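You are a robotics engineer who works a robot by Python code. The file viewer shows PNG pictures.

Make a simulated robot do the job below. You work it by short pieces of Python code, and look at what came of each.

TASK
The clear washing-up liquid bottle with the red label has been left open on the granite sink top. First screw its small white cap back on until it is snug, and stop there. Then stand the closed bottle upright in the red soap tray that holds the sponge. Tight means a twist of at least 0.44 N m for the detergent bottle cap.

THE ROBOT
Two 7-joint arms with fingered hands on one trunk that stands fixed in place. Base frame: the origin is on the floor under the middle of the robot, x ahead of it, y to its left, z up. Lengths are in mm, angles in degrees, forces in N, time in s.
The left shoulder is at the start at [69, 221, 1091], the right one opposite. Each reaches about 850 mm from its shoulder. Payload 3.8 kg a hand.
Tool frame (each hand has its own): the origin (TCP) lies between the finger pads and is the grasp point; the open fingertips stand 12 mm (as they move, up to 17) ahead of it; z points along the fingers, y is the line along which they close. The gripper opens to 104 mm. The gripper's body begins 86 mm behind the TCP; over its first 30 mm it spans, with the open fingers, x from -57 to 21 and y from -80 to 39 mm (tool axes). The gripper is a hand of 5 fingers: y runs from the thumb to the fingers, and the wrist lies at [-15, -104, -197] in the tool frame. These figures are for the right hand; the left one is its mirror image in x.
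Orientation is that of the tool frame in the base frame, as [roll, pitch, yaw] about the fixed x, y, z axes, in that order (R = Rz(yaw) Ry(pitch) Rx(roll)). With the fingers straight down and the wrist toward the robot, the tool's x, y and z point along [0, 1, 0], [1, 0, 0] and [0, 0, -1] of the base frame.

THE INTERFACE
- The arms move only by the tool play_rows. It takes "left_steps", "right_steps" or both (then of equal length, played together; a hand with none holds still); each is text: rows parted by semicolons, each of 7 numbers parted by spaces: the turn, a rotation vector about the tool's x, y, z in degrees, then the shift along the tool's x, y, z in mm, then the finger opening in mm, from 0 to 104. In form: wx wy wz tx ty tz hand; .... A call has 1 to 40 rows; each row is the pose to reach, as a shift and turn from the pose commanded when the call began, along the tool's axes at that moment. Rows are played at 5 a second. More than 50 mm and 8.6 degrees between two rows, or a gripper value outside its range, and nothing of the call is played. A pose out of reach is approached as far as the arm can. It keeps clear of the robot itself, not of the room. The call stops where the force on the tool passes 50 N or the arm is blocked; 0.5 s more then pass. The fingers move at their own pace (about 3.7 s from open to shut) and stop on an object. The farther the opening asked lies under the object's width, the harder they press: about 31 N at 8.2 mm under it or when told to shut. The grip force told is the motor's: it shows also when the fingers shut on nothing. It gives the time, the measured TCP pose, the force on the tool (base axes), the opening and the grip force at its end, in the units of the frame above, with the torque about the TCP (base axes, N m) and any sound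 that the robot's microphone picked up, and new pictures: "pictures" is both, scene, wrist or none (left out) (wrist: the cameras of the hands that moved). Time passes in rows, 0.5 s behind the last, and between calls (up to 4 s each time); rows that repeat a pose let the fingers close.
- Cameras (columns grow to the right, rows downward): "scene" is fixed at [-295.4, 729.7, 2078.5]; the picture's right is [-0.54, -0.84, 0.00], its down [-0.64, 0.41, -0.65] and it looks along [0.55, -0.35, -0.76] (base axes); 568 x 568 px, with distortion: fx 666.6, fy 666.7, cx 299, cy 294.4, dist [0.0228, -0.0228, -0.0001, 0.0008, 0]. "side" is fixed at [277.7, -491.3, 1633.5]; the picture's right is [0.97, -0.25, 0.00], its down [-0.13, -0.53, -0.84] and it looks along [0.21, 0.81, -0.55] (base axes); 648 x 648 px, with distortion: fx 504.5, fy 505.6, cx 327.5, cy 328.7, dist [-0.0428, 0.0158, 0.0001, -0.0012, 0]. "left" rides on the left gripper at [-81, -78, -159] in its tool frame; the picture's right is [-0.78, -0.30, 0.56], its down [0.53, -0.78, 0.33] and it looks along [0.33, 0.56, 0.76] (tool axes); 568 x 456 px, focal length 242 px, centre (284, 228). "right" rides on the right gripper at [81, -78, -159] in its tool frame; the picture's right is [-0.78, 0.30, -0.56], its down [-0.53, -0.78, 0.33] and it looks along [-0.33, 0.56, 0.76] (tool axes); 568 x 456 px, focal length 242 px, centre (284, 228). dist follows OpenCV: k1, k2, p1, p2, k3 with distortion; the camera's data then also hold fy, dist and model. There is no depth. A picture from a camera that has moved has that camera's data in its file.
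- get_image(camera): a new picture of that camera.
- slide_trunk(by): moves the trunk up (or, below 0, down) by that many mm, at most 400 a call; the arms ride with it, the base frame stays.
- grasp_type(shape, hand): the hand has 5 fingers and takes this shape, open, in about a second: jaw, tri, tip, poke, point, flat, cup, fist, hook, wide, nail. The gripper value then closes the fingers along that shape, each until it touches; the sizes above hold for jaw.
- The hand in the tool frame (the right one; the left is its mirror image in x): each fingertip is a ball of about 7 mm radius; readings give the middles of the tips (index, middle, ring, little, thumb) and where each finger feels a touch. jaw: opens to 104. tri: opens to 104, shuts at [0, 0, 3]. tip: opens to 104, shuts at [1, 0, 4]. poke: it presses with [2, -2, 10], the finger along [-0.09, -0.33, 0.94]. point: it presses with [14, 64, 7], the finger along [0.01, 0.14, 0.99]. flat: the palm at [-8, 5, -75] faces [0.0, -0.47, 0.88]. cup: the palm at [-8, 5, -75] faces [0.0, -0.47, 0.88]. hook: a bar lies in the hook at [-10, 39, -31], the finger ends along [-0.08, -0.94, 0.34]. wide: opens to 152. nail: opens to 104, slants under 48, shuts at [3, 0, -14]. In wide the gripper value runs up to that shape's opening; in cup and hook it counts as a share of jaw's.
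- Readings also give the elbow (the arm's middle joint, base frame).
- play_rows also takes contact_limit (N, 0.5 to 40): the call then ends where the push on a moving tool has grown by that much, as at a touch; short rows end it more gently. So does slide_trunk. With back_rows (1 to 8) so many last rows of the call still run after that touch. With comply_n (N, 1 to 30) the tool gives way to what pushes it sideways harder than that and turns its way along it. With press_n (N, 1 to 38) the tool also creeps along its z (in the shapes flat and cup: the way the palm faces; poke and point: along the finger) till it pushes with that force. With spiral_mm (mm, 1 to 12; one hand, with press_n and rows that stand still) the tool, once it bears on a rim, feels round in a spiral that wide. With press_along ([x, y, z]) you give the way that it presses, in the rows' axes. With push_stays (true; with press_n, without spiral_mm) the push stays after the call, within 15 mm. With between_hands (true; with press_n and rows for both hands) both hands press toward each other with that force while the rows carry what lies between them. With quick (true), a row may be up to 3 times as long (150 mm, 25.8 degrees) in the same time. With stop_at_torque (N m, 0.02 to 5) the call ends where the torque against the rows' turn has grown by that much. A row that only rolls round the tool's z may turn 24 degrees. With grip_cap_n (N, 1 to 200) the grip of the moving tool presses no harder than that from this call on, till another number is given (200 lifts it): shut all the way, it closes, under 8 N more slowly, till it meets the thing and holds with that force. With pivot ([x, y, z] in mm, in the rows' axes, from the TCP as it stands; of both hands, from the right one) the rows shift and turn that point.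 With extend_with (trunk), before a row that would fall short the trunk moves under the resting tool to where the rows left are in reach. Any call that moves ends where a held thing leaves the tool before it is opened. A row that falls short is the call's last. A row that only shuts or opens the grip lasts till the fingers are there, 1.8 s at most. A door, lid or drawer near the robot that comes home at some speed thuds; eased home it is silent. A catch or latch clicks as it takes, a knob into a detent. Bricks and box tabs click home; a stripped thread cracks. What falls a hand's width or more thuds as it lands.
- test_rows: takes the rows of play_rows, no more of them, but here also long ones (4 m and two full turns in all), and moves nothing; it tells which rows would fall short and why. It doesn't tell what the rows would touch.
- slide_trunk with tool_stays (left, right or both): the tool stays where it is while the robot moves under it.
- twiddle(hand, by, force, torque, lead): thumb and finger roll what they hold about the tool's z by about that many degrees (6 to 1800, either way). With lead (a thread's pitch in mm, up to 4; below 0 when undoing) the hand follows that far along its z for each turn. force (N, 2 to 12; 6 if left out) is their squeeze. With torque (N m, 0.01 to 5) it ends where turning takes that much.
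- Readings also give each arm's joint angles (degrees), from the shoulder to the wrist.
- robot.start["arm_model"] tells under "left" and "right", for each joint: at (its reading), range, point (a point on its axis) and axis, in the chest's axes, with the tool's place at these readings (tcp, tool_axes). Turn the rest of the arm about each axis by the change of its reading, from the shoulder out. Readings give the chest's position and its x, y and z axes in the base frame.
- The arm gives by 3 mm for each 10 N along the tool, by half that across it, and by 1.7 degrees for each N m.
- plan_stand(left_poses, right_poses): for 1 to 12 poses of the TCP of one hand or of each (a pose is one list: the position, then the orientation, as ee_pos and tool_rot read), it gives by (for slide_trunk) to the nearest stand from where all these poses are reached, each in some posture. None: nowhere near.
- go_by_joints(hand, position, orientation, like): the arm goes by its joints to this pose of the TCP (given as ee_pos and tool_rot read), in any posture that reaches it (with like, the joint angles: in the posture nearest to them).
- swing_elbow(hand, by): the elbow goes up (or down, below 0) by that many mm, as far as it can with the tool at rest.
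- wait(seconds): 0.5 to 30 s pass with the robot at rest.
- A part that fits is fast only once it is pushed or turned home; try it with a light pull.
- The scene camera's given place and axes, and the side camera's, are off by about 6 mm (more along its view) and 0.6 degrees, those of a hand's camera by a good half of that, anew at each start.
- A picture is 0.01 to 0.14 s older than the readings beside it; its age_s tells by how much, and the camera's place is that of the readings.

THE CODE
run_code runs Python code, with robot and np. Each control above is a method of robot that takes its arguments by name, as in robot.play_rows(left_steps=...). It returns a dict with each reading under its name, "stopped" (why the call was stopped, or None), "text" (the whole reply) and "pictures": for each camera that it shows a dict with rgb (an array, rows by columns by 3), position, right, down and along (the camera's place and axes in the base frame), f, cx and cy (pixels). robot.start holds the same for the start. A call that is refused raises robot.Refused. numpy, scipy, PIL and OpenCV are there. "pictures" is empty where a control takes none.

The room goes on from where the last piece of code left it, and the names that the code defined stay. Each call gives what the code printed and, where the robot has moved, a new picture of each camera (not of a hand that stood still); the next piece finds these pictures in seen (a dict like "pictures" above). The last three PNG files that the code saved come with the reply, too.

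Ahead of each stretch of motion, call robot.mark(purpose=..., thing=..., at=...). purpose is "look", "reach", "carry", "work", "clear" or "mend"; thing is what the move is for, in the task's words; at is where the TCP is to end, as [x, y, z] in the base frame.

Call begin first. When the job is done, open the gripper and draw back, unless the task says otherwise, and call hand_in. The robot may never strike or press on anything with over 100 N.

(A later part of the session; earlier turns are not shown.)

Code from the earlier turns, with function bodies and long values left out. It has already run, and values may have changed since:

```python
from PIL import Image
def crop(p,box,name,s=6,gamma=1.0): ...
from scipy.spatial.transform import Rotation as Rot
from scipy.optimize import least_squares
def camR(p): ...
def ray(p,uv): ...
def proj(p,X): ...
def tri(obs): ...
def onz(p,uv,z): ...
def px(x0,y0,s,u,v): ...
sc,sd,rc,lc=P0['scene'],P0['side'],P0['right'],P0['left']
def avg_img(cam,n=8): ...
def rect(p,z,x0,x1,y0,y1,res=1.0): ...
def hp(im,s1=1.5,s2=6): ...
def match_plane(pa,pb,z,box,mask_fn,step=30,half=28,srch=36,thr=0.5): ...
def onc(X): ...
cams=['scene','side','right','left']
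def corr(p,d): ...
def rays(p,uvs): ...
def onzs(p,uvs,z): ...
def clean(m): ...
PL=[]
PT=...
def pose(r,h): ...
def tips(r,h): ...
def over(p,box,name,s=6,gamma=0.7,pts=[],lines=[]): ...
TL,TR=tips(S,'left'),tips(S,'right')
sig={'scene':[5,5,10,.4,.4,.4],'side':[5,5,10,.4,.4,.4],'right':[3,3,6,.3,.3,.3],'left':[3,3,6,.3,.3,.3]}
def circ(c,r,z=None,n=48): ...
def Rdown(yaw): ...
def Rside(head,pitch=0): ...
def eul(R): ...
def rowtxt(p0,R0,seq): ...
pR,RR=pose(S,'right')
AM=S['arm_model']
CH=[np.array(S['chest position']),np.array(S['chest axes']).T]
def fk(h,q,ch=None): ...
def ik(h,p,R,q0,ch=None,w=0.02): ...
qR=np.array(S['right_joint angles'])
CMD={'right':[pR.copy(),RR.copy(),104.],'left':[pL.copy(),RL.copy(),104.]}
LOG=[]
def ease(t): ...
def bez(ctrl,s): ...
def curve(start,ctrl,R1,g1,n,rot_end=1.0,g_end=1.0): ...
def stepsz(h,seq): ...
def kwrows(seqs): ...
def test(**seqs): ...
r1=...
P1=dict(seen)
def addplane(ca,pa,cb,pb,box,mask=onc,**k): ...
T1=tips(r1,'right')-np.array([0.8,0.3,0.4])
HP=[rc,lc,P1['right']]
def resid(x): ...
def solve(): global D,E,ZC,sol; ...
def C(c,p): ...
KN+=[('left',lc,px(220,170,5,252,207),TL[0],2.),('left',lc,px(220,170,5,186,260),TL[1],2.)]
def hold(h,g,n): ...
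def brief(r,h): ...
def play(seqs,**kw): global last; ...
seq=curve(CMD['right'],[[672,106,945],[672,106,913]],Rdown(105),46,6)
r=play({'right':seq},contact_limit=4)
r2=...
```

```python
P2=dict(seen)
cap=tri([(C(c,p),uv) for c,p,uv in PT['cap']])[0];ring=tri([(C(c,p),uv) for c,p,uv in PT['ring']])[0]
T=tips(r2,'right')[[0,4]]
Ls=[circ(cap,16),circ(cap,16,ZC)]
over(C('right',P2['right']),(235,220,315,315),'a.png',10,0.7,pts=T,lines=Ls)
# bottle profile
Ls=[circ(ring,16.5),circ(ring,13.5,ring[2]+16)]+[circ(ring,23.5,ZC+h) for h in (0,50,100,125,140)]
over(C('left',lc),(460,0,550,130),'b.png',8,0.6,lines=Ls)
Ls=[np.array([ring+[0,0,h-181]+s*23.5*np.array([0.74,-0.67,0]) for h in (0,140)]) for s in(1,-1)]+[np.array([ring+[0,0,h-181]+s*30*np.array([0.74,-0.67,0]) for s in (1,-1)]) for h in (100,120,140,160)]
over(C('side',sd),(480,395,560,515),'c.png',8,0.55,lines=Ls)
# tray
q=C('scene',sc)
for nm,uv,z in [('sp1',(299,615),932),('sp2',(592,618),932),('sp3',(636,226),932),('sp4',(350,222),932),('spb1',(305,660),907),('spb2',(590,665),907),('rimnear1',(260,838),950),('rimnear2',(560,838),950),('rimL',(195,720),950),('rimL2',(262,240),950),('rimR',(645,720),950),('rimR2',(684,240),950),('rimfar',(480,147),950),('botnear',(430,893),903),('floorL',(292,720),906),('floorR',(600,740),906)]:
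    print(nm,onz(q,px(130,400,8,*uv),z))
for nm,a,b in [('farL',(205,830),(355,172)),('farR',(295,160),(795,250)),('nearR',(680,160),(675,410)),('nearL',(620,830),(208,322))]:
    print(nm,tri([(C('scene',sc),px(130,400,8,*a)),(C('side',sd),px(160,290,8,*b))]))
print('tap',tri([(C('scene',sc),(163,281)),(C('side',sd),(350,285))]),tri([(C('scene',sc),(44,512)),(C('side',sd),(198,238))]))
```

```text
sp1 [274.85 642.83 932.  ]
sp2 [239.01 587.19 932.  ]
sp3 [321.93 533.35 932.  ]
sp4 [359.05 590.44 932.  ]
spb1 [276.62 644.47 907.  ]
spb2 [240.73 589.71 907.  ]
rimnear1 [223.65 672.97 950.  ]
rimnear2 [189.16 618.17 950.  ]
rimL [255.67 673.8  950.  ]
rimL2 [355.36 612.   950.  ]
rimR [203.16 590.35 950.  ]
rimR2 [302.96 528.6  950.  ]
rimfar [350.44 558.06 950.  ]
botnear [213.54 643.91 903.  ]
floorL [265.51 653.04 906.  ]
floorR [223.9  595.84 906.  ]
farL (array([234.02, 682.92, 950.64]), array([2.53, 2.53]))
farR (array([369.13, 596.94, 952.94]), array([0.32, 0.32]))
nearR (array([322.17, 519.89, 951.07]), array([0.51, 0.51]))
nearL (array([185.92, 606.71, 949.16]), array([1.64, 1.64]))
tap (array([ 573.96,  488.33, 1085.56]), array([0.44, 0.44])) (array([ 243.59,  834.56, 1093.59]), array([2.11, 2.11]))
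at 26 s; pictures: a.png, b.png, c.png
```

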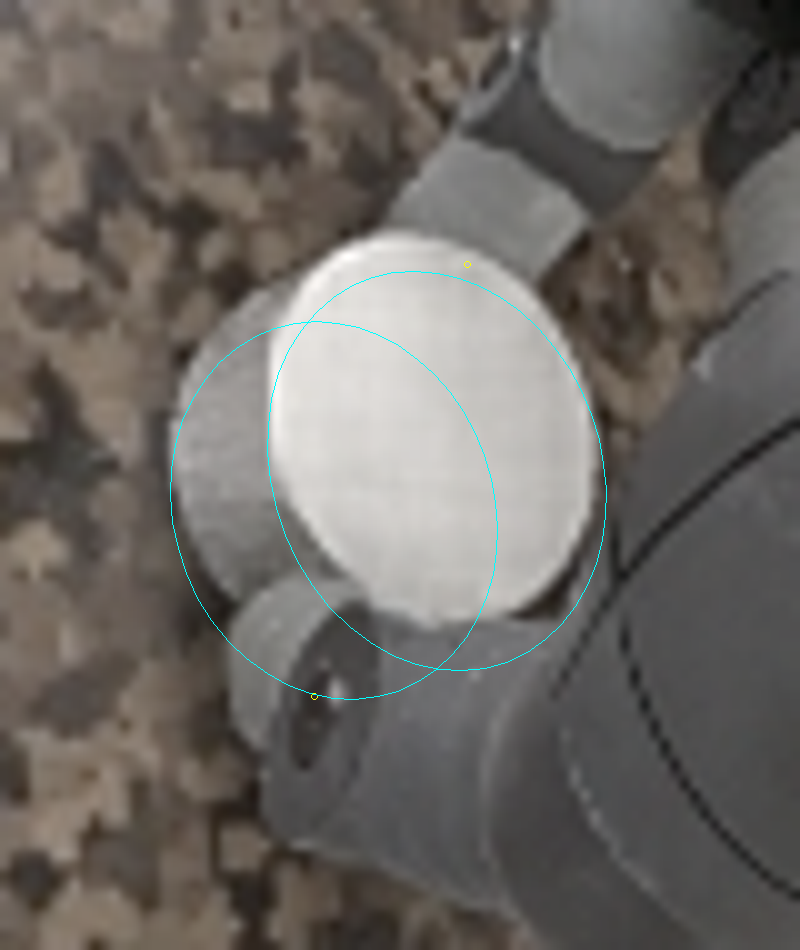

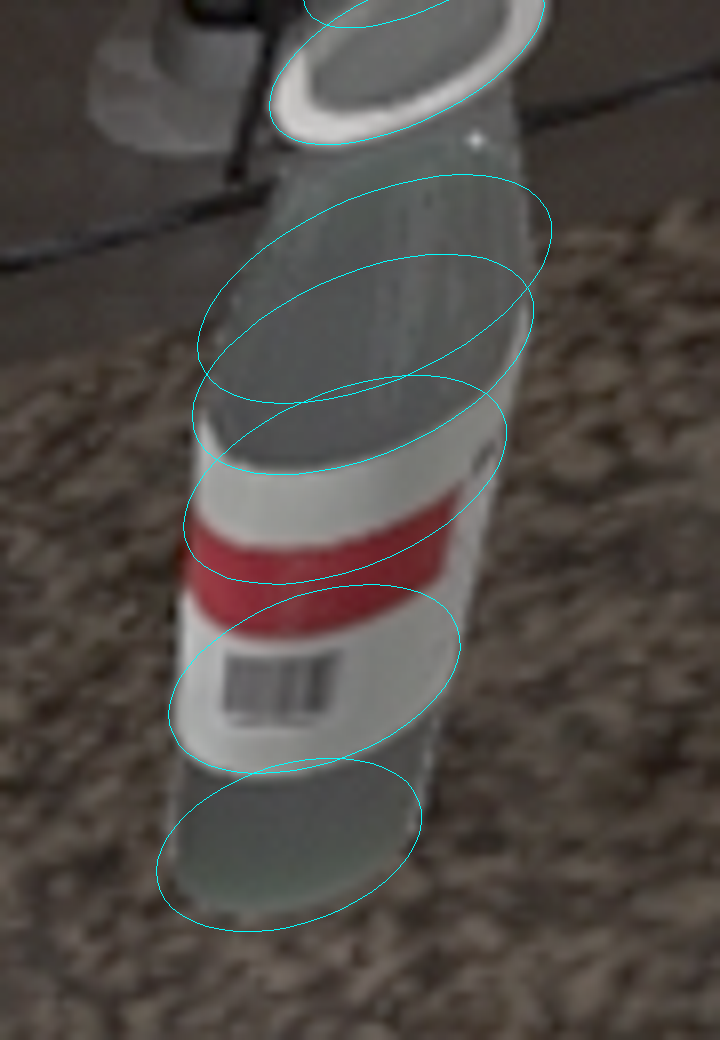

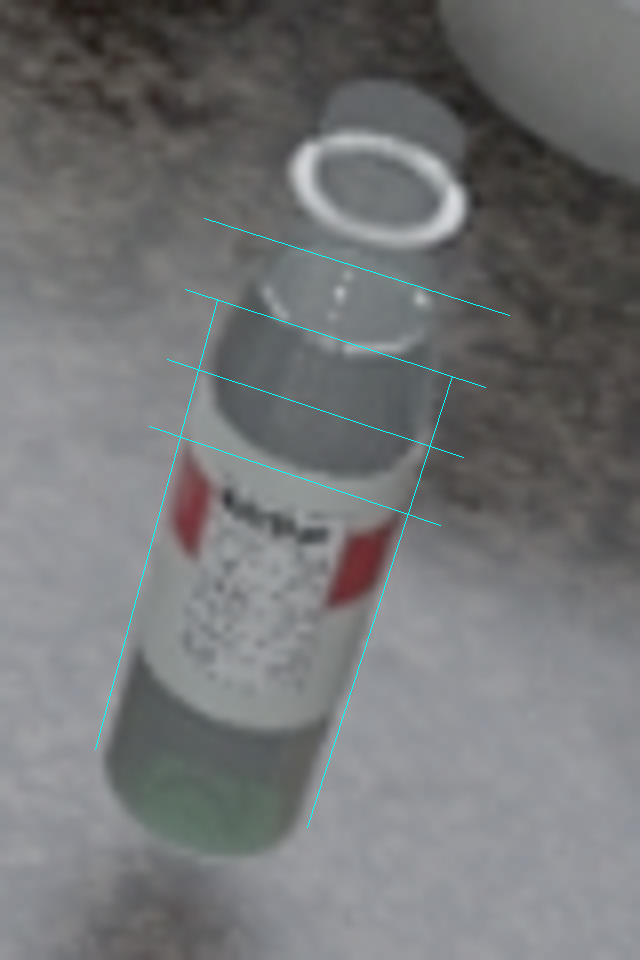

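```python
def spheres(h,q,ch=None):
    P,R,J=fk(h,q,ch);s=1 if h=='right' else -1
    L=[([0,0,0],22),([0,45,-10],18),([0,-45,-10],15),([-35,45,-20],25),([-15,45,-65],40),([-15,0,-100],45),([0,-40,-70],25),([-15,-45,-120],45),([-15,-75,-160],45),([-15,-104,-197],55),([81,-78,-159],32),([45,-90,-175],20)]
    out=[(P+R@(np.array(c)*[s,1,1]),r) for c,r in L]
    out+=[(J[3]+(J[5]-J[3])*t,32) for t in np.linspace(.2,.9,6)]+[(J[3],72)]
    return out
def track(h,seq,q,ch=None):
    qs=[]
    for p,R,g in seq: q,e=ik(h,p,R,q,ch);qs.append((q,e))
    return qs
def clear2(a,b): return min(np.linalg.norm(c-d)-r-s for c,r in a for d,s in b)
HD=-55;B0=np.array([722.3,-2.3,1015]);G0=B0-Rside(HD)[:,2]*1.0
N=24
sR=curve(CMD['right'],[[672,106,1010],[630,60,1150],[610,15,1175]],Rdown(100),20,13);sR+=[sR[-1]]*(N-len(sR))
sL=curve(CMD['left'],[[510,330,1120],G0-Rside(HD)[:,2]*230,G0-Rside(HD)[:,2]*110,G0],Rside(HD),78,N,rot_end=0.75)
a=track('right',sR,np.array(last['right_joint angles']));b=track('left',sL,np.array(last['left_joint angles']))
for i,((qa,ea),(qb,eb)) in enumerate(zip(a,b)):
    print(i,round(ea),round(eb),qb.round(),fk('left',qb)[2][3].round(),sL[i][0].round(),round(clear2(spheres('right',qa),spheres('left',qb))))
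print(a[-1])
test(right=sR,left=sL)
```

```text
0 0 0 [ 117.   59.  -46.   88.   78. -113.   24.] [ 225.  460. 1155.] [ 486.  354. 1237.] 206
1 0 0 [ 115.   62.  -45.   91.   80. -110.   27.] [ 218.  467. 1145.] [ 489.  351. 1227.] 189
2 0 0 [ 111.   65.  -44.   94.   83. -106.   31.] [ 207.  475. 1134.] [ 492.  346. 1213.] 167
3 0 0 [ 106.   68.  -43.   98.   85. -100.   35.] [ 193.  484. 1122.] [ 497.  339. 1197.] 147
4 0 0 [101.  73. -42. 102.  88. -92.  40.] [ 175.  493. 1112.] [ 504.  330. 1179.] 134
5 0 0 [ 96.  77. -43. 106.  91. -83.  45.] [ 154.  501. 1104.] [ 512.  318. 1160.] 133
6 0 0 [ 92.  82. -44. 110.  93. -72.  51.] [ 134.  506. 1101.] [ 522.  303. 1141.] 147
7 0 0 [ 88.  85. -47. 114.  92. -61.  57.] [ 119.  509. 1099.] [ 533.  285. 1121.] 142
8 0 0 [ 84.  87. -50. 118.  89. -50.  65.] [ 112.  510. 1097.] [ 545.  266. 1102.] 143
9 0 0 [ 81.  87. -52. 120.  82. -41.  75.] [ 114.  510. 1093.] [ 559.  244. 1085.] 150
10 0 0 [ 77.  84. -54. 122.  70. -33.  90.] [ 124.  508. 1084.] [ 574.  221. 1069.] 160
11 0 0 [ 72.  80. -54. 122.  53. -29. 108.] [ 142.  504. 1069.] [ 589.  197. 1056.] 168
12 0 0 [ 65.  74. -50. 122.  36. -29. 123.] [ 163.  494. 1043.] [ 604.  173. 1044.] 161
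13 0 0 [ 58.  66. -46. 120.  22. -31. 133.] [ 183.  478. 1009.] [ 619.  149. 1035.] 150
14 0 0 [ 54.  57. -44. 117.  12. -32. 138.] [202. 455. 974.] [ 634.  126. 1028.] 140
15 0 0 [ 51.  49. -42. 114.   5. -33. 141.] [217. 428. 946.] [ 649.  104. 1023.] 132
16 0 0 [ 50.  42. -42. 110.  -1. -33. 143.] [229. 402. 925.] [ 663.   84. 1019.] 127
17 0 0 [ 51.  37. -42. 106.  -5. -33. 144.] [240. 379. 913.] [ 675.   66. 1017.] 126
18 0 0 [ 53.  33. -43. 103.  -6. -34. 144.] [252. 362. 910.] [ 687.   49. 1016.] 109
19 0 0 [ 54.  30. -44. 100.  -7. -34. 143.] [262. 347. 910.] [ 697.   34. 1015.] 94
20 0 0 [ 56.  27. -45.  97.  -8. -33. 143.] [270. 334. 910.] [ 706.   22. 1015.] 81
21 0 0 [ 57.  25. -45.  94.  -9. -33. 143.] [277. 323. 911.] [ 713.   11. 1015.] 71
22 0 0 [ 57.  23. -46.  92. -10. -33. 143.] [281. 315. 911.] [ 718.    4. 1015.] 64
23 0 0 [ 58.  22. -46.  91. -10. -33. 143.] [284. 309. 912.] [ 722.   -1. 1015.] 60
(array([ 129.96,   11.45,  -82.21,   62.38,  -96.4 ,   86.85, -137.83]), np.float64(3.227518674129117e-11))
{'right': (np.float64(34.93450674574663), 0.5280316100207572), 'left': (np.float64(31.501915381104915), 7.245167029996186)}
every row is in reach
left fingertips at the last pose, as now bent (base frame): [[770.0, 28.0, 1022.0], [772.0, 28.0, 1005.0], [770.0, 32.0, 988.0], [757.0, 46.0, 973.0], [674.0, -38.0, 1016.0]]
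right fingertips at the last pose, as now bent (base frame): [[631.0, 19.0, 1171.0], [610.0, 6.0, 1233.0], [611.0, -11.0, 1240.0], [612.0, -23.0, 1246.0], [591.0, 13.0, 1172.0]]
at 30 s; pictures: scene, side
```

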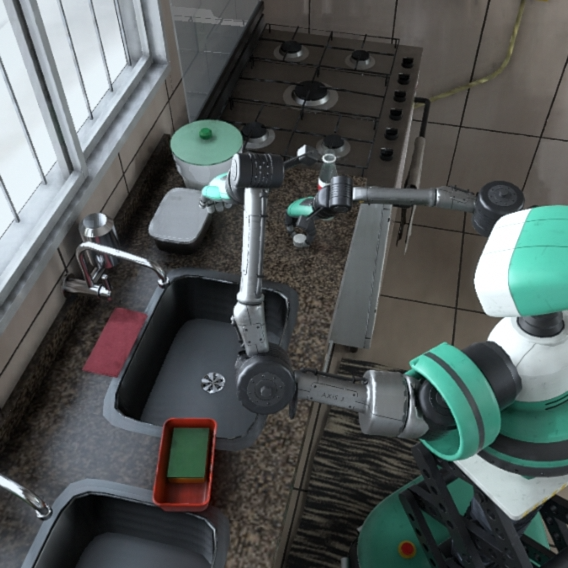

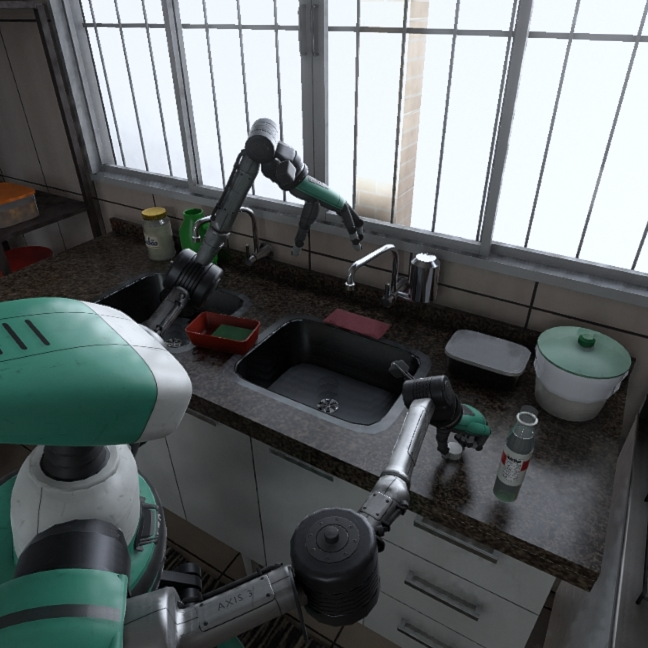

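```python
seq0=curve([pR,RR,104],[[620,90,1250],[668,104,1120],[674,104,965]],Rdown(105),56,16,rot_end=0.9,g_end=0.8)
print(track('right',seq0,qR)[-1],r1['right_joint angles'])
def ike(h,p,R,q0,ez,ch=None):
    rg=np.array(AM[h]['range']);q0=np.clip(q0,rg[:,0]+.01,rg[:,1]-.01)
    def f(q):
        P,Rt,J=fk(h,q,ch);return np.r_[P-p,3*Rot.from_matrix(Rt@R.T).as_rotvec(degrees=True),0.1*(J[3,2]-ez),0.005*(q-q0)]
    s=least_squares(f,q0,bounds=(rg[:,0],rg[:,1]));return s.x,np.linalg.norm(s.fun[:6])
for hd in (-30,-45,-55,-70):
  for ez in (1000,1080):
    q=b[12][0]
    for nm,p in [('grasp',B0),('W',[620,70,1015])]:
        q,e=ike('left',np.array(p,float),Rside(hd),q,ez);print(hd,ez,nm,round(e),q.round(),fk('left',q)[2][3].round())
for up in (0,100,200):
  ch=[CH[0]+[0,0,up],CH[1]]
  for hd in (-40,-20,0,20,40,60,80):
    q,e=ike('left',np.array([236,630,1020.]),Rside(hd),np.array([0,70,-60,120,0,-20,120.]),1040+up*0.5,ch);print(up,hd,round(e),q.round(),fk('left',q,ch)[2][[3,5]].round().tolist())
```

```text
(array([ 107.64,   -2.45,  -85.48,   50.35, -111.93,   68.07, -138.62]), np.float64(0.000535699647327807)) [110.9, -2.3, -91.8, 50.1, -105.6, 65.2, -137.6]
-30 1000 grasp 1 [ 76.  19. -72.  88. -23. -71. 172.] [329. 287. 972.]
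-30 1000 W 1 [ 70.  40. -73. 119. -22. -81. 172.] [280. 384. 969.]
-30 1080 grasp 3 [ 77.  19. -73.  88. -21. -71. 172.] [331. 288. 977.]
-30 1080 W 3 [ 71.  40. -74. 119. -21. -81. 172.] [281. 386. 974.]
-45 1000 grasp 1 [ 75.  28. -71.  92. -18. -51. 172.] [317. 330. 978.]
-45 1000 W 1 [ 66.  49. -67. 121. -18. -58. 172.] [247. 423. 975.]
-45 1080 grasp 3 [ 77.  28. -72.  92. -17. -52. 172.] [319. 332. 984.]
-45 1080 W 3 [ 67.  50. -69. 121. -17. -58. 172.] [249. 424. 981.]
-55 1000 grasp 0 [ 76.  32. -71.  91. -15. -37. 172.] [310. 350. 985.]
-55 1000 W 1 [ 64.  54. -64. 119. -15. -42. 172.] [231. 440. 982.]
-55 1080 grasp 3 [ 78.  32. -73.  91. -14. -37. 172.] [312. 352. 991.]
-55 1080 W 3 [ 66.  54. -66. 119. -14. -42. 172.] [232. 441. 988.]
-70 1000 grasp 0 [ 79.  35. -72.  84. -11. -13. 172.] [308. 364. 999.]
-70 1000 W 0 [ 66.  58. -64. 112. -11. -17. 172.] [222. 453. 997.]
-70 1080 grasp 2 [ 81.  35. -74.  84. -10. -13. 172.] [ 310.  365. 1006.]
-70 1080 W 2 [ 68.  58. -66. 112. -10. -17. 172.] [ 223.  454. 1003.]
0 -40 1 [ 110.  147. -103.   93.   -2.   56.  171.] [[-157.0, 403.0, 1052.0], [18.0, 678.0, 1005.0]]
0 -20 7 [  68.  147. -108.  111.   67.   53.  120.] [[-126.0, 403.0, 1212.0], [17.0, 606.0, 997.0]]
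0 0 9 [  46.  147. -105.  128.  109.   65.   92.] [[-66.0, 403.0, 1276.0], [40.0, 530.0, 991.0]]
0 20 64 [ 112.  147. -107.  144.   -8.  -69.  172.] [[-155.0, 403.0, 1041.0], [172.0, 441.0, 1035.0]]
0 40 26 [ 123.  147. -119.  144.  -22.  -83.  172.] [[-140.0, 401.0, 993.0], [188.0, 425.0, 1011.0]]
0 60 1 [ 131.  138. -126.  142.  -27. -106.  172.] [[-99.0, 432.0, 977.0], [228.0, 407.0, 1006.0]]
0 80 3 [ 167.  144. -146.  130.  -54. -115.  151.] [[-2.0, 407.0, 876.0], [301.0, 418.0, 1004.0]]
100 -40 0 [ 124.  147. -116.   85.   -9.   59.  164.] [[-140.0, 401.0, 1092.0], [18.0, 677.0, 1005.0]]
100 -20 3 [  98.  147. -123.  104.   45.   43.  122.] [[-163.0, 400.0, 1191.0], [16.0, 602.0, 1002.0]]
100 0 3 [  88.  147. -126.  120.   93.   45.   78.] [[-160.0, 399.0, 1228.0], [40.0, 527.0, 1000.0]]
100 20 74 [ 115.  147. -123.  139.  -19.  -66.  172.] [[-153.0, 400.0, 1122.0], [168.0, 444.0, 1062.0]]
100 40 44 [ 129.  147. -135.  138.  -31.  -85.  172.] [[-130.0, 396.0, 1066.0], [198.0, 415.0, 1041.0]]
100 60 15 [ 144.  147. -146.  133.  -43. -101.  172.] [[-89.0, 393.0, 1014.0], [240.0, 406.0, 1019.0]]
100 80 28 [ 151.  142. -147.  128.  -40. -115.  172.] [[-55.0, 414.0, 1009.0], [274.0, 422.0, 1034.0]]
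200 -40 0 [ 138.  146. -127.   70.  -14.   66.  156.] [[-104.0, 403.0, 1140.0], [18.0, 677.0, 1005.0]]
200 -20 1 [ 119.  147. -137.   90.   30.   45.  123.] [[-149.0, 396.0, 1203.0], [15.0, 601.0, 1004.0]]
200 0 2 [ 111.  147. -142.  106.   78.   43.   79.] [[-159.0, 394.0, 1230.0], [39.0, 526.0, 1003.0]]
200 20 85 [ 120.  147. -135.  129.  -24.  -58.  172.] [[-147.0, 396.0, 1200.0], [158.0, 458.0, 1092.0]]
200 40 67 [ 134.  147. -147.  128.  -35.  -82.  172.] [[-117.0, 392.0, 1144.0], [203.0, 421.0, 1072.0]]
200 60 59 [ 141.  147. -147.  127.  -32.  -94.  172.] [[-98.0, 392.0, 1122.0], [228.0, 426.0, 1085.0]]
200 80 71 [ 151.  147. -147.  123.  -31. -107.  172.] [[-67.0, 392.0, 1096.0], [259.0, 440.0, 1100.0]]
at 30 s; pictures: none, as the robot has not moved
```

```python
import time
t0=time.time()
for z in (894,1000,1100,1200,1350):
    lo,hi=450,860;by=None
    for i in range(6):
        m=(lo+hi)/2;r=robot.plan_stand(right_poses=[[m,-210,z,180,0,90]])
        if r['by'] is None: hi=m
        else: lo=m;by=r['by']
    print(z,lo,by,round(time.time()-t0))
for hd in (0,15,30,50):
    print(hd,robot.plan_stand(left_poses=[[236,630,1020]+eul(Rside(hd)),[236,630,1090]+eul(Rside(hd))])['text'])
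```

```text
894 795.9375 -100.0 10
1000 763.90625 -100.0 11
1100 725.46875 0.0 12
1200 699.84375 200.0 14
1350 655.0 200.0 15
0 by: 0.0
15 by: 0.0
30 by: 100.0
50 by: 100.0
at 34 s; pictures: scene, side
```

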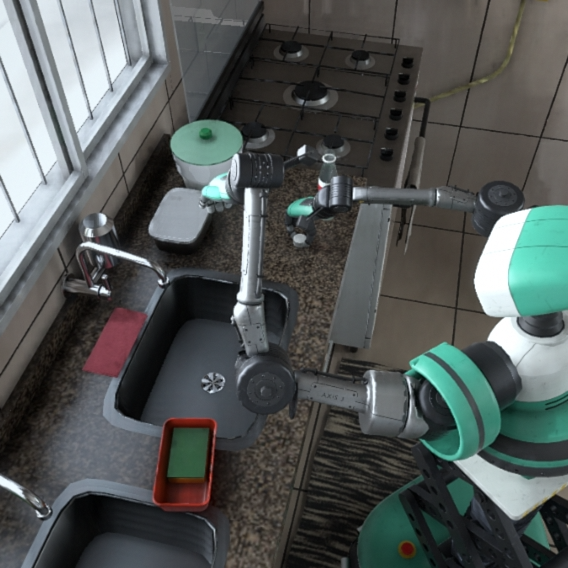

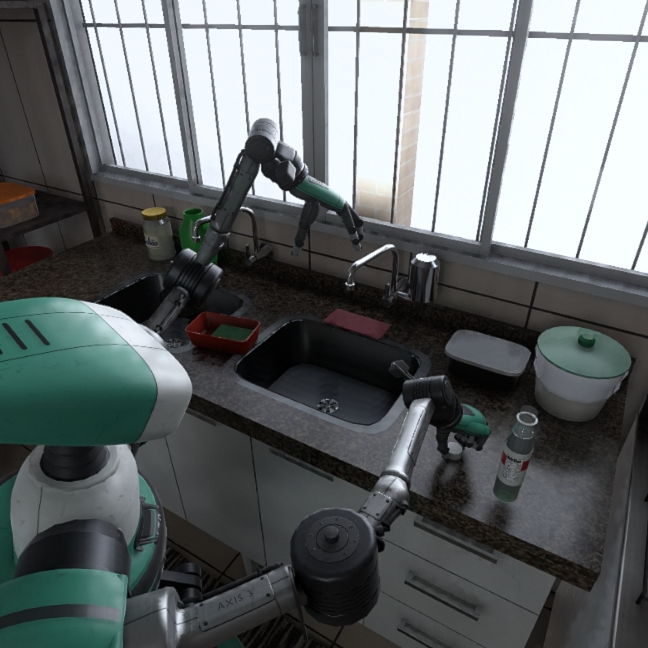

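```python
robot.mark(purpose='carry',thing='small white cap',at=[610,15,1175])
r=robot.slide_trunk(by=120,tool_stays='left');last=r;print(r['text'])
def sync(r,hs=('left','right')):
    global CH
    for h in hs: CMD[h][0],CMD[h][1]=pose(r,h)
    CH=[np.array(r['chest position']),np.array(r['chest axes']).T]
sync(r)
```

```text
time: 36.9
left_ee_pos: [485.0, 354.0, 1243.3]
left_tool_rot: [-180.0, 0.0, 90.0]
left_force: [-0.4, -0.8, -0.4]
left_wrist_torque: [0.02, 0.01, -0.01]
left_gripper_width: 103.4
left_grip_force: 0.1
left_shape: jaw
left_fingertips: [[-6.0, 58.2, 3.4], [10.6, 59.4, 4.0], [27.8, 60.0, -0.4], [43.0, 57.2, -18.5], [-0.4, -58.2, 2.0]]
left_joint angles: [95.1, 70.6, -52.8, 101.3, 79.5, -94.9, 26.5]
left_elbow: [148.7, 489.6, 1240.2]
right_ee_pos: [672.7, 105.3, 1033.4]
right_tool_rot: [-180.0, -0.2, 104.7]
right_force: [0.3, 0.3, 0.3]
right_wrist_torque: [-0.01, -0.01, 0.01]
right_gripper_width: 27.9
right_grip_force: 15.3
right_shape: tip
right_fingertips: [[0.9, 20.4, 3.8], [-9.5, -2.6, -57.4], [-25.3, -4.1, -65.1], [-36.5, -6.7, -71.4], [3.0, -20.8, 2.8]]
right_touch: [[1.2, 15.5, 3.6], -, -, -, [3.0, -15.0, 2.7]]
right_joint angles: [97.1, -12.4, -96.4, 29.1, -101.1, 56.5, -147.7]
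right_elbow: [308.3, -129.3, 1231.4]
trunk travel left (down, up): [-295.0, 162.0]
chest position: [-8.7, -0.1, 1222.3]
chest axes: [[0.9974, 0.0, -0.0714], [0.0, 1.0, -0.0001], [0.0714, 0.0001, 0.9974]]
at 37 s; pictures: scene, right, side
```

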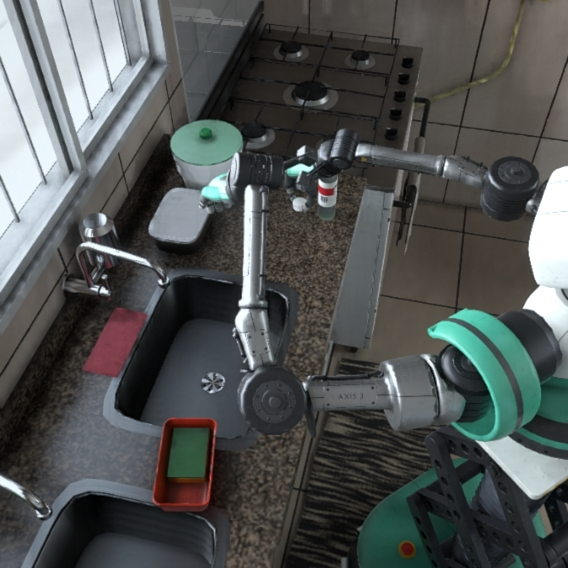

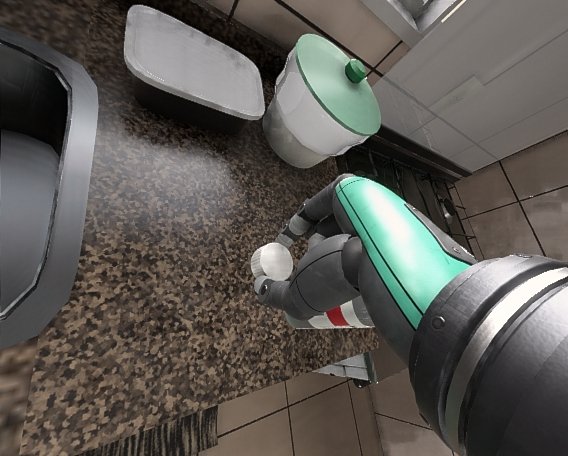

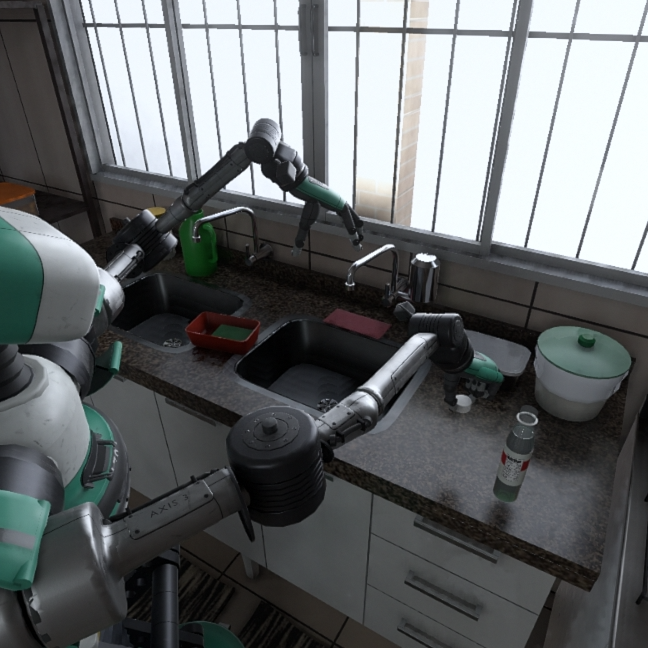

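```python
P3=dict(seen)
p4=robot.get_image(camera='right')['pictures']['right']
def strip(ps,box,name,s=6,gamma=0.7):
    ims=[]
    for p in ps:
        a=((np.asarray(p['rgb']).astype(np.float32)/255)**gamma*255).astype(np.uint8)
        im=Image.fromarray(a).crop(box);ims.append(np.array(im.resize((im.width*s,im.height*s),Image.BICUBIC)))
    Image.fromarray(np.hstack(ims)).save(name)
strip([P2['right'],P3['right'],p4],(240,225,310,310),'a.png',7)
crop(P3['side'],(435,370,505,425),'b.png',12,0.6)
```

```text
at 41 s; pictures: a.png, b.png
```

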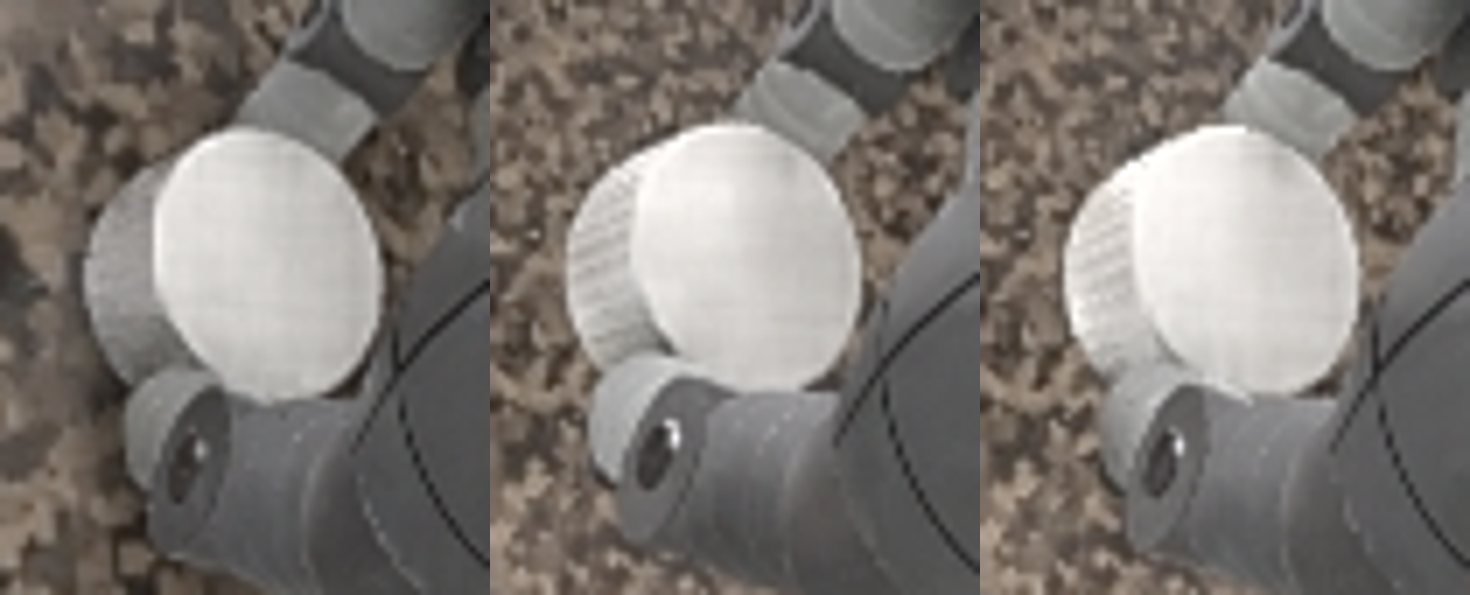

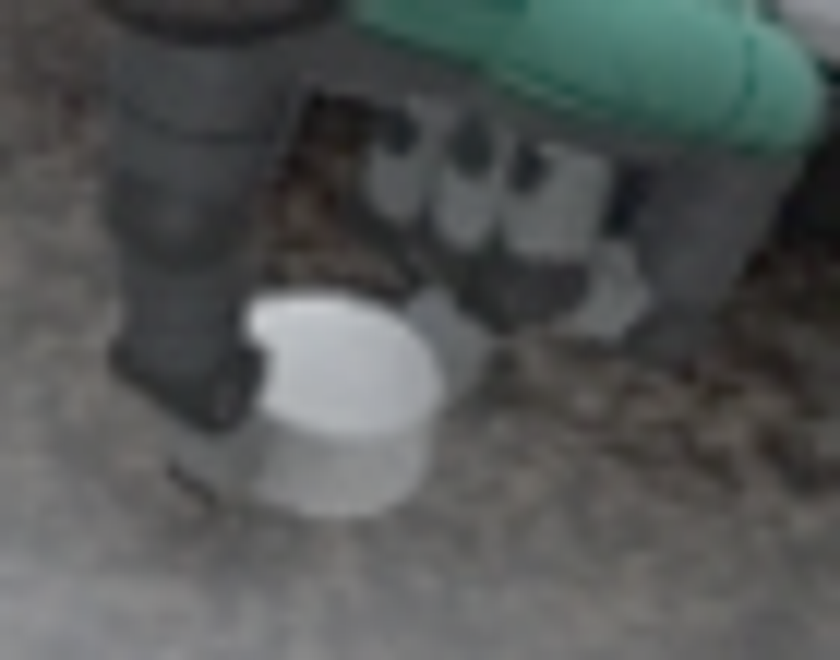

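```python
N=22
sR=curve(CMD['right'],[[660,95,1100],[625,50,1165],[610,15,1170]],Rdown(95),20,11);sR+=[sR[-1]]*(N-len(sR))
sL=curve(CMD['left'],[[510,330,1120],G0-Rside(HD)[:,2]*230,G0-Rside(HD)[:,2]*110,G0],Rside(HD),78,N,rot_end=0.75)
a=track('right',sR,np.array(last['right_joint angles']));b=track('left',sL,np.array(last['left_joint angles']))
for i,((qa,ea),(qb,eb)) in enumerate(zip(a,b)):
    print(i,round(ea),round(eb),qb.round(),fk('left',qb)[2][3].round(),sL[i][0].round(),round(clear2(spheres('right',qa),spheres('left',qb))),(sL[i][1].T@(B0-sL[i][0])).round())
print(a[-1])
test(right=sR,left=sL)
```

```text
0 0 0 [ 93.  72. -53. 102.  80. -92.  28.] [ 142.  492. 1236.] [ 487.  352. 1236.] 151 [-349.  229.  235.]
1 0 0 [ 91.  75. -53. 104.  82. -88.  30.] [ 132.  496. 1232.] [ 490.  349. 1224.] 146 [-337.  216.  247.]
2 0 0 [ 88.  78. -53. 106.  84. -81.  34.] [ 119.  501. 1228.] [ 494.  344. 1208.] 144 [-319.  199.  261.]
3 0 0 [ 85.  81. -54. 108.  86. -74.  37.] [ 104.  505. 1225.] [ 500.  335. 1190.] 150 [-295.  178.  275.]
4 0 0 [ 81.  83. -56. 110.  87. -64.  42.] [  91.  508. 1223.] [ 508.  324. 1170.] 153 [-266.  154.  287.]
5 0 0 [ 78.  85. -59. 112.  87. -54.  47.] [  82.  510. 1221.] [ 517.  310. 1149.] 146 [-233.  130.  294.]
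6 0 0 [ 74.  86. -61. 114.  84. -44.  54.] [  79.  510. 1217.] [ 529.  292. 1128.] 146 [-196.  105.  295.]
7 0 0 [ 70.  85. -64. 115.  79. -34.  64.] [  84.  509. 1210.] [ 542.  271. 1107.] 150 [-158.   82.  290.]
8 0 0 [ 66.  82. -66. 114.  67. -25.  78.] [  96.  506. 1199.] [ 557.  248. 1088.] 156 [-122.   61.  277.]
9 0 0 [ 57.  77. -61. 113.  48. -20.  98.] [ 112.  500. 1176.] [ 572.  223. 1071.] 162 [-88.  43. 258.]
10 0 0 [ 43.  68. -49. 111.  30. -19. 113.] [ 126.  484. 1132.] [ 589.  197. 1056.] 166 [-60.  29. 234.]
11 0 0 [ 34.  58. -40. 107.  19. -19. 119.] [ 136.  457. 1081.] [ 606.  171. 1043.] 157 [-36.  17. 207.]
12 0 0 [ 29.  46. -35. 103.  11. -19. 121.] [ 144.  420. 1036.] [ 622.  145. 1034.] 145 [-19.  10. 178.]
13 0 0 [ 27.  36. -32.  98.   4. -17. 121.] [ 152.  379. 1004.] [ 639.  120. 1026.] 133 [ -8.   4. 148.]
14 0 0 [ 27.  27. -29.  92.  -1. -15. 121.] [159. 339. 983.] [ 654.   97. 1021.] 125 [ -1.   1. 121.]
15 0 0 [ 28.  19. -27.  87.  -4. -13. 120.] [167. 303. 973.] [ 668.   75. 1018.] 122 [ 2. -0. 95.]
16 0 0 [ 30.  14. -26.  82.  -7. -11. 119.] [178. 279. 972.] [ 682.   56. 1016.] 112 [ 1. -0. 71.]
17 0 0 [ 32.  10. -26.  78.  -9. -10. 119.] [189. 260. 975.] [ 693.   39. 1016.] 96 [ 1. -0. 51.]
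18 0 0 [ 34.   7. -26.  74. -10. -10. 118.] [198. 244. 979.] [ 703.   25. 1015.] 81 [ 0. -0. 33.]
19 0 0 [ 35.   4. -25.  71. -12.  -9. 118.] [205. 231. 984.] [ 712.   13. 1015.] 70 [ 0. -0. 19.]
20 0 0 [ 37.   2. -24.  68. -13.  -8. 117.] [211. 221. 988.] [ 718.    4. 1015.] 61 [ 0. -0.  8.]
21 0 0 [ 37.   1. -24.  66. -13.  -7. 117.] [214. 214. 991.] [ 722.   -1. 1015.] 56 [-0. -0.  1.]
(array([ 114.32,   14.02,  -94.62,   70.01, -100.89,   74.  , -126.28]), np.float64(4.035557946410693e-11))
{'right': (np.float64(24.968154219351334), 1.2101127337993816), 'left': (np.float64(34.260255374771084), 7.919010587834612)}
every row is in reach
left fingertips at the last pose, as now bent (base frame): [[770.0, 29.0, 1023.0], [772.0, 29.0, 1006.0], [770.0, 33.0, 989.0], [757.0, 47.0, 974.0], [674.0, -37.0, 1017.0]]
right fingertips at the last pose, as now bent (base frame): [[630.0, 19.0, 1166.0], [608.0, 7.0, 1228.0], [609.0, -9.0, 1235.0], [608.0, -21.0, 1241.0], [590.0, 16.0, 1167.0]]
at 45 s; pictures: scene, side
```

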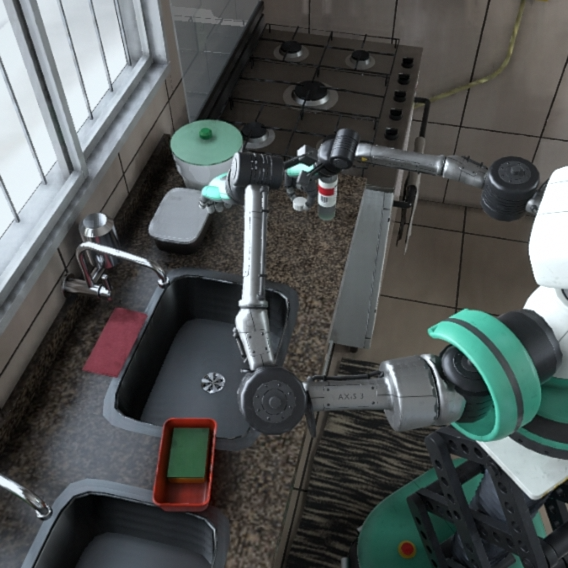

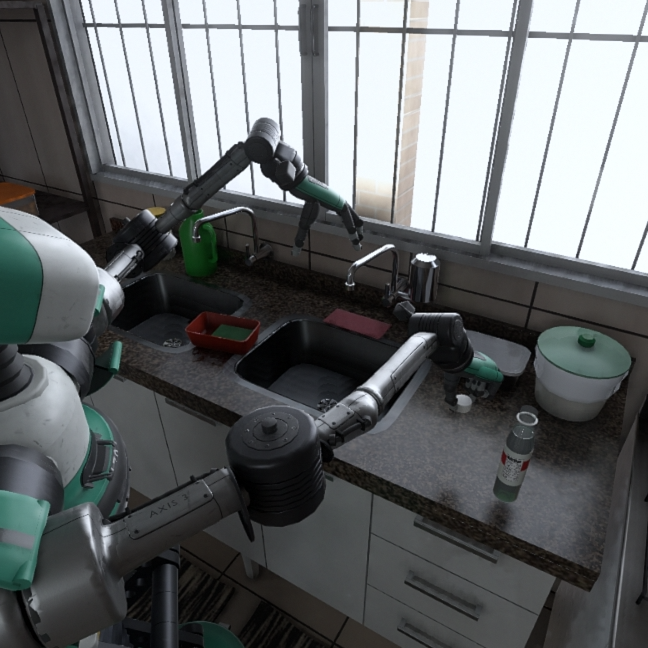

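```python
HD=-42;zL=Rside(HD)[:,2];G0=B0-zL*1.0;Gp=G0-zL*35
N=21
sR=curve(CMD['right'],[[660,95,1100],[635,50,1170],[625,20,1180]],Rdown(95),20,11);sR+=[sR[-1]]*(N-len(sR))
sL=curve(CMD['left'],[[500,320,1120],G0-zL*220,G0-zL*120,Gp],Rside(HD),78,N,rot_end=0.8)
a=track('right',sR,np.array(last['right_joint angles']));b=track('left',sL,np.array(last['left_joint angles']))
cl=[round(clear2(spheres('right',qa),spheres('left',qb))) for (qa,_),(qb,_) in zip(a,b)];print(cl,b[-1])
if test(right=sR,left=sL) and min(cl)>25:
    robot.mark(purpose='reach',thing='washing-up liquid bottle',at=[722,-2,1015])
    r4=play({'right':sR,'left':sL},pictures='both')
```

```text
[150, 144, 141, 144, 146, 137, 135, 138, 144, 150, 156, 145, 136, 131, 127, 116, 104, 93, 84, 78, 75] (array([ 39.91,  14.68, -46.94,  77.93, -48.7 , -35.07, 172.  ]), np.float64(0.001075427502128098))
{'right': (np.float64(25.209058767322475), 1.2101127337993816), 'left': (np.float64(35.664307540635114), 8.137225653091278)}
every row is in reach
left fingertips at the last pose, as now bent (base frame): [[736.0, 63.0, 1023.0], [737.0, 63.0, 1006.0], [735.0, 66.0, 989.0], [719.0, 77.0, 974.0], [657.0, -23.0, 1017.0]]
right fingertips at the last pose, as now bent (base frame): [[645.0, 23.0, 1176.0], [623.0, 12.0, 1238.0], [624.0, -4.0, 1245.0], [623.0, -16.0, 1251.0], [605.0, 19.0, 1177.0]]
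t 53.6 stopped None
  right_ee_pos [626.4, 21.0, 1180.4]
  right_tool_rot [-179.8, 0.3, 95.5]
  right_force [0.2, -0.1, 0.0]
  right_wrist_torque [0.01, 0.04, 0.0]
  right_gripper_width 27.1
  right_grip_force 15.5
  right_shape tip
  right_fingertips [[-0.4, 20.1, 3.8], [-9.5, -2.6, -57.4], [-25.3, -4.1, -65.1], [-36.5, -6.7, -71.4], [-0.2, -19.7, 3.5]]
  right_touch [[-0.5, 16.0, 2.8], None, None, None, [-0.8, -14.7, 1.8]]
  right_joint angles [114.1, 10.1, -93.9, 62.3, -99.8, 73.9, -130.9]
  right_elbow [307.1, -241.1, 1318.2]
  right joints allow a turn about the tool's z of [50.0, -30.0]
  trunk travel left (down, up) [-295.0, 162.0]
  chest position [-9.1, 0.4, 1222.3]
t 53.6 stopped None
  left_ee_pos [695.1, 21.1, 1016.7]
  left_tool_rot [82.8, 89.9, 40.9]
  left_force [-0.2, -0.4, -0.1]
  left_wrist_torque [0.01, -0.04, 0.0]
  left_gripper_width 76.5
  left_grip_force 0.1
  left_shape jaw
  left_fingertips [[-6.2, 46.2, 4.0], [10.8, 45.6, 3.3], [27.3, 47.3, 0.3], [42.7, 45.6, -14.5], [-1.1, -46.5, 2.6]]
  left_joint angles [32.8, 6.2, -33.3, 78.2, -51.6, -27.9, 159.6]
  left_elbow [193.9, 239.3, 975.8]
  left joints allow a turn about the tool's z of [10.0, -190.0]
  trunk travel left (down, up) [-295.0, 162.0]
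  chest position [-9.1, 0.4, 1222.3]
at 54 s; pictures: scene, right, left, side
```

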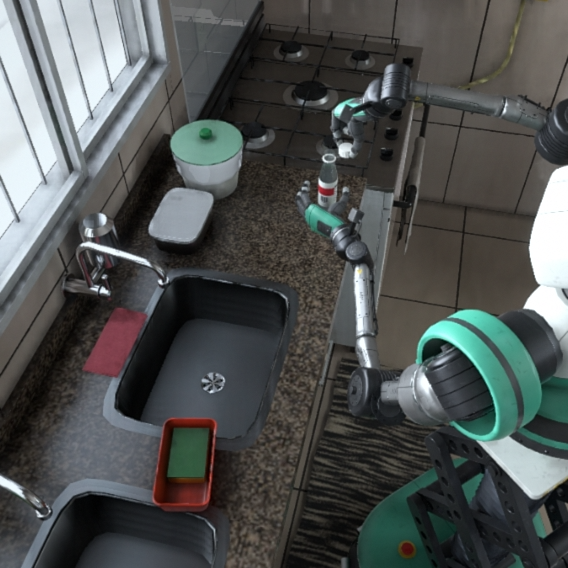

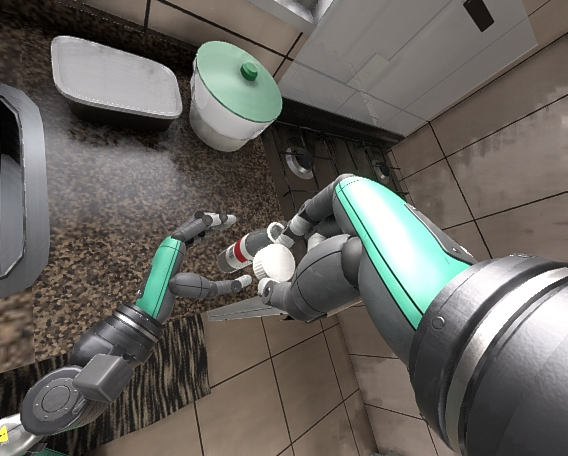

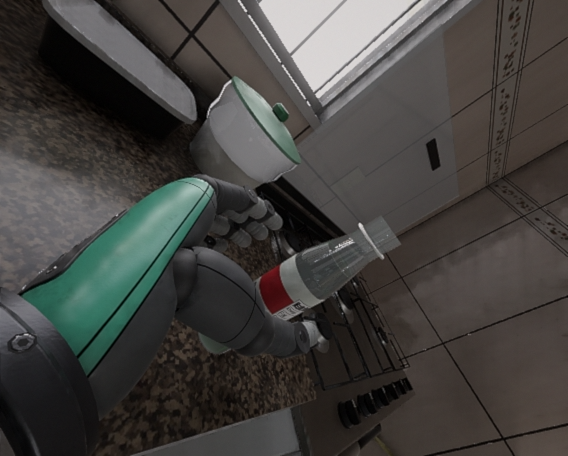

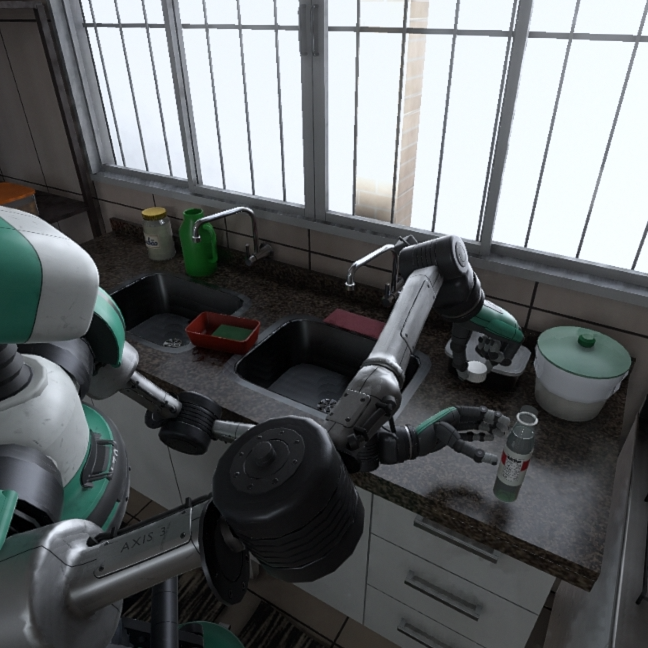

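```python
P4=dict(seen)
Ls=[circ(ring,16.5),circ(ring,13.5,ring[2]+16)]+[circ(ring,22.5,ZC+h) for h in (0,125)]
over(C('left',P4['left']),(230,180,420,370),'a.png',5,0.6,lines=Ls,pts=tips(r4,'left'))
over(C('right',P4['right']),(195,200,315,310),'b.png',8,0.8,lines=Ls,pts=tips(r4,'left'))
strip([P2['right'],P4['right']],(240,225,310,310),'c.png',8,1.5)
```

```text
at 54 s; pictures: a.png, b.png, c.png
```

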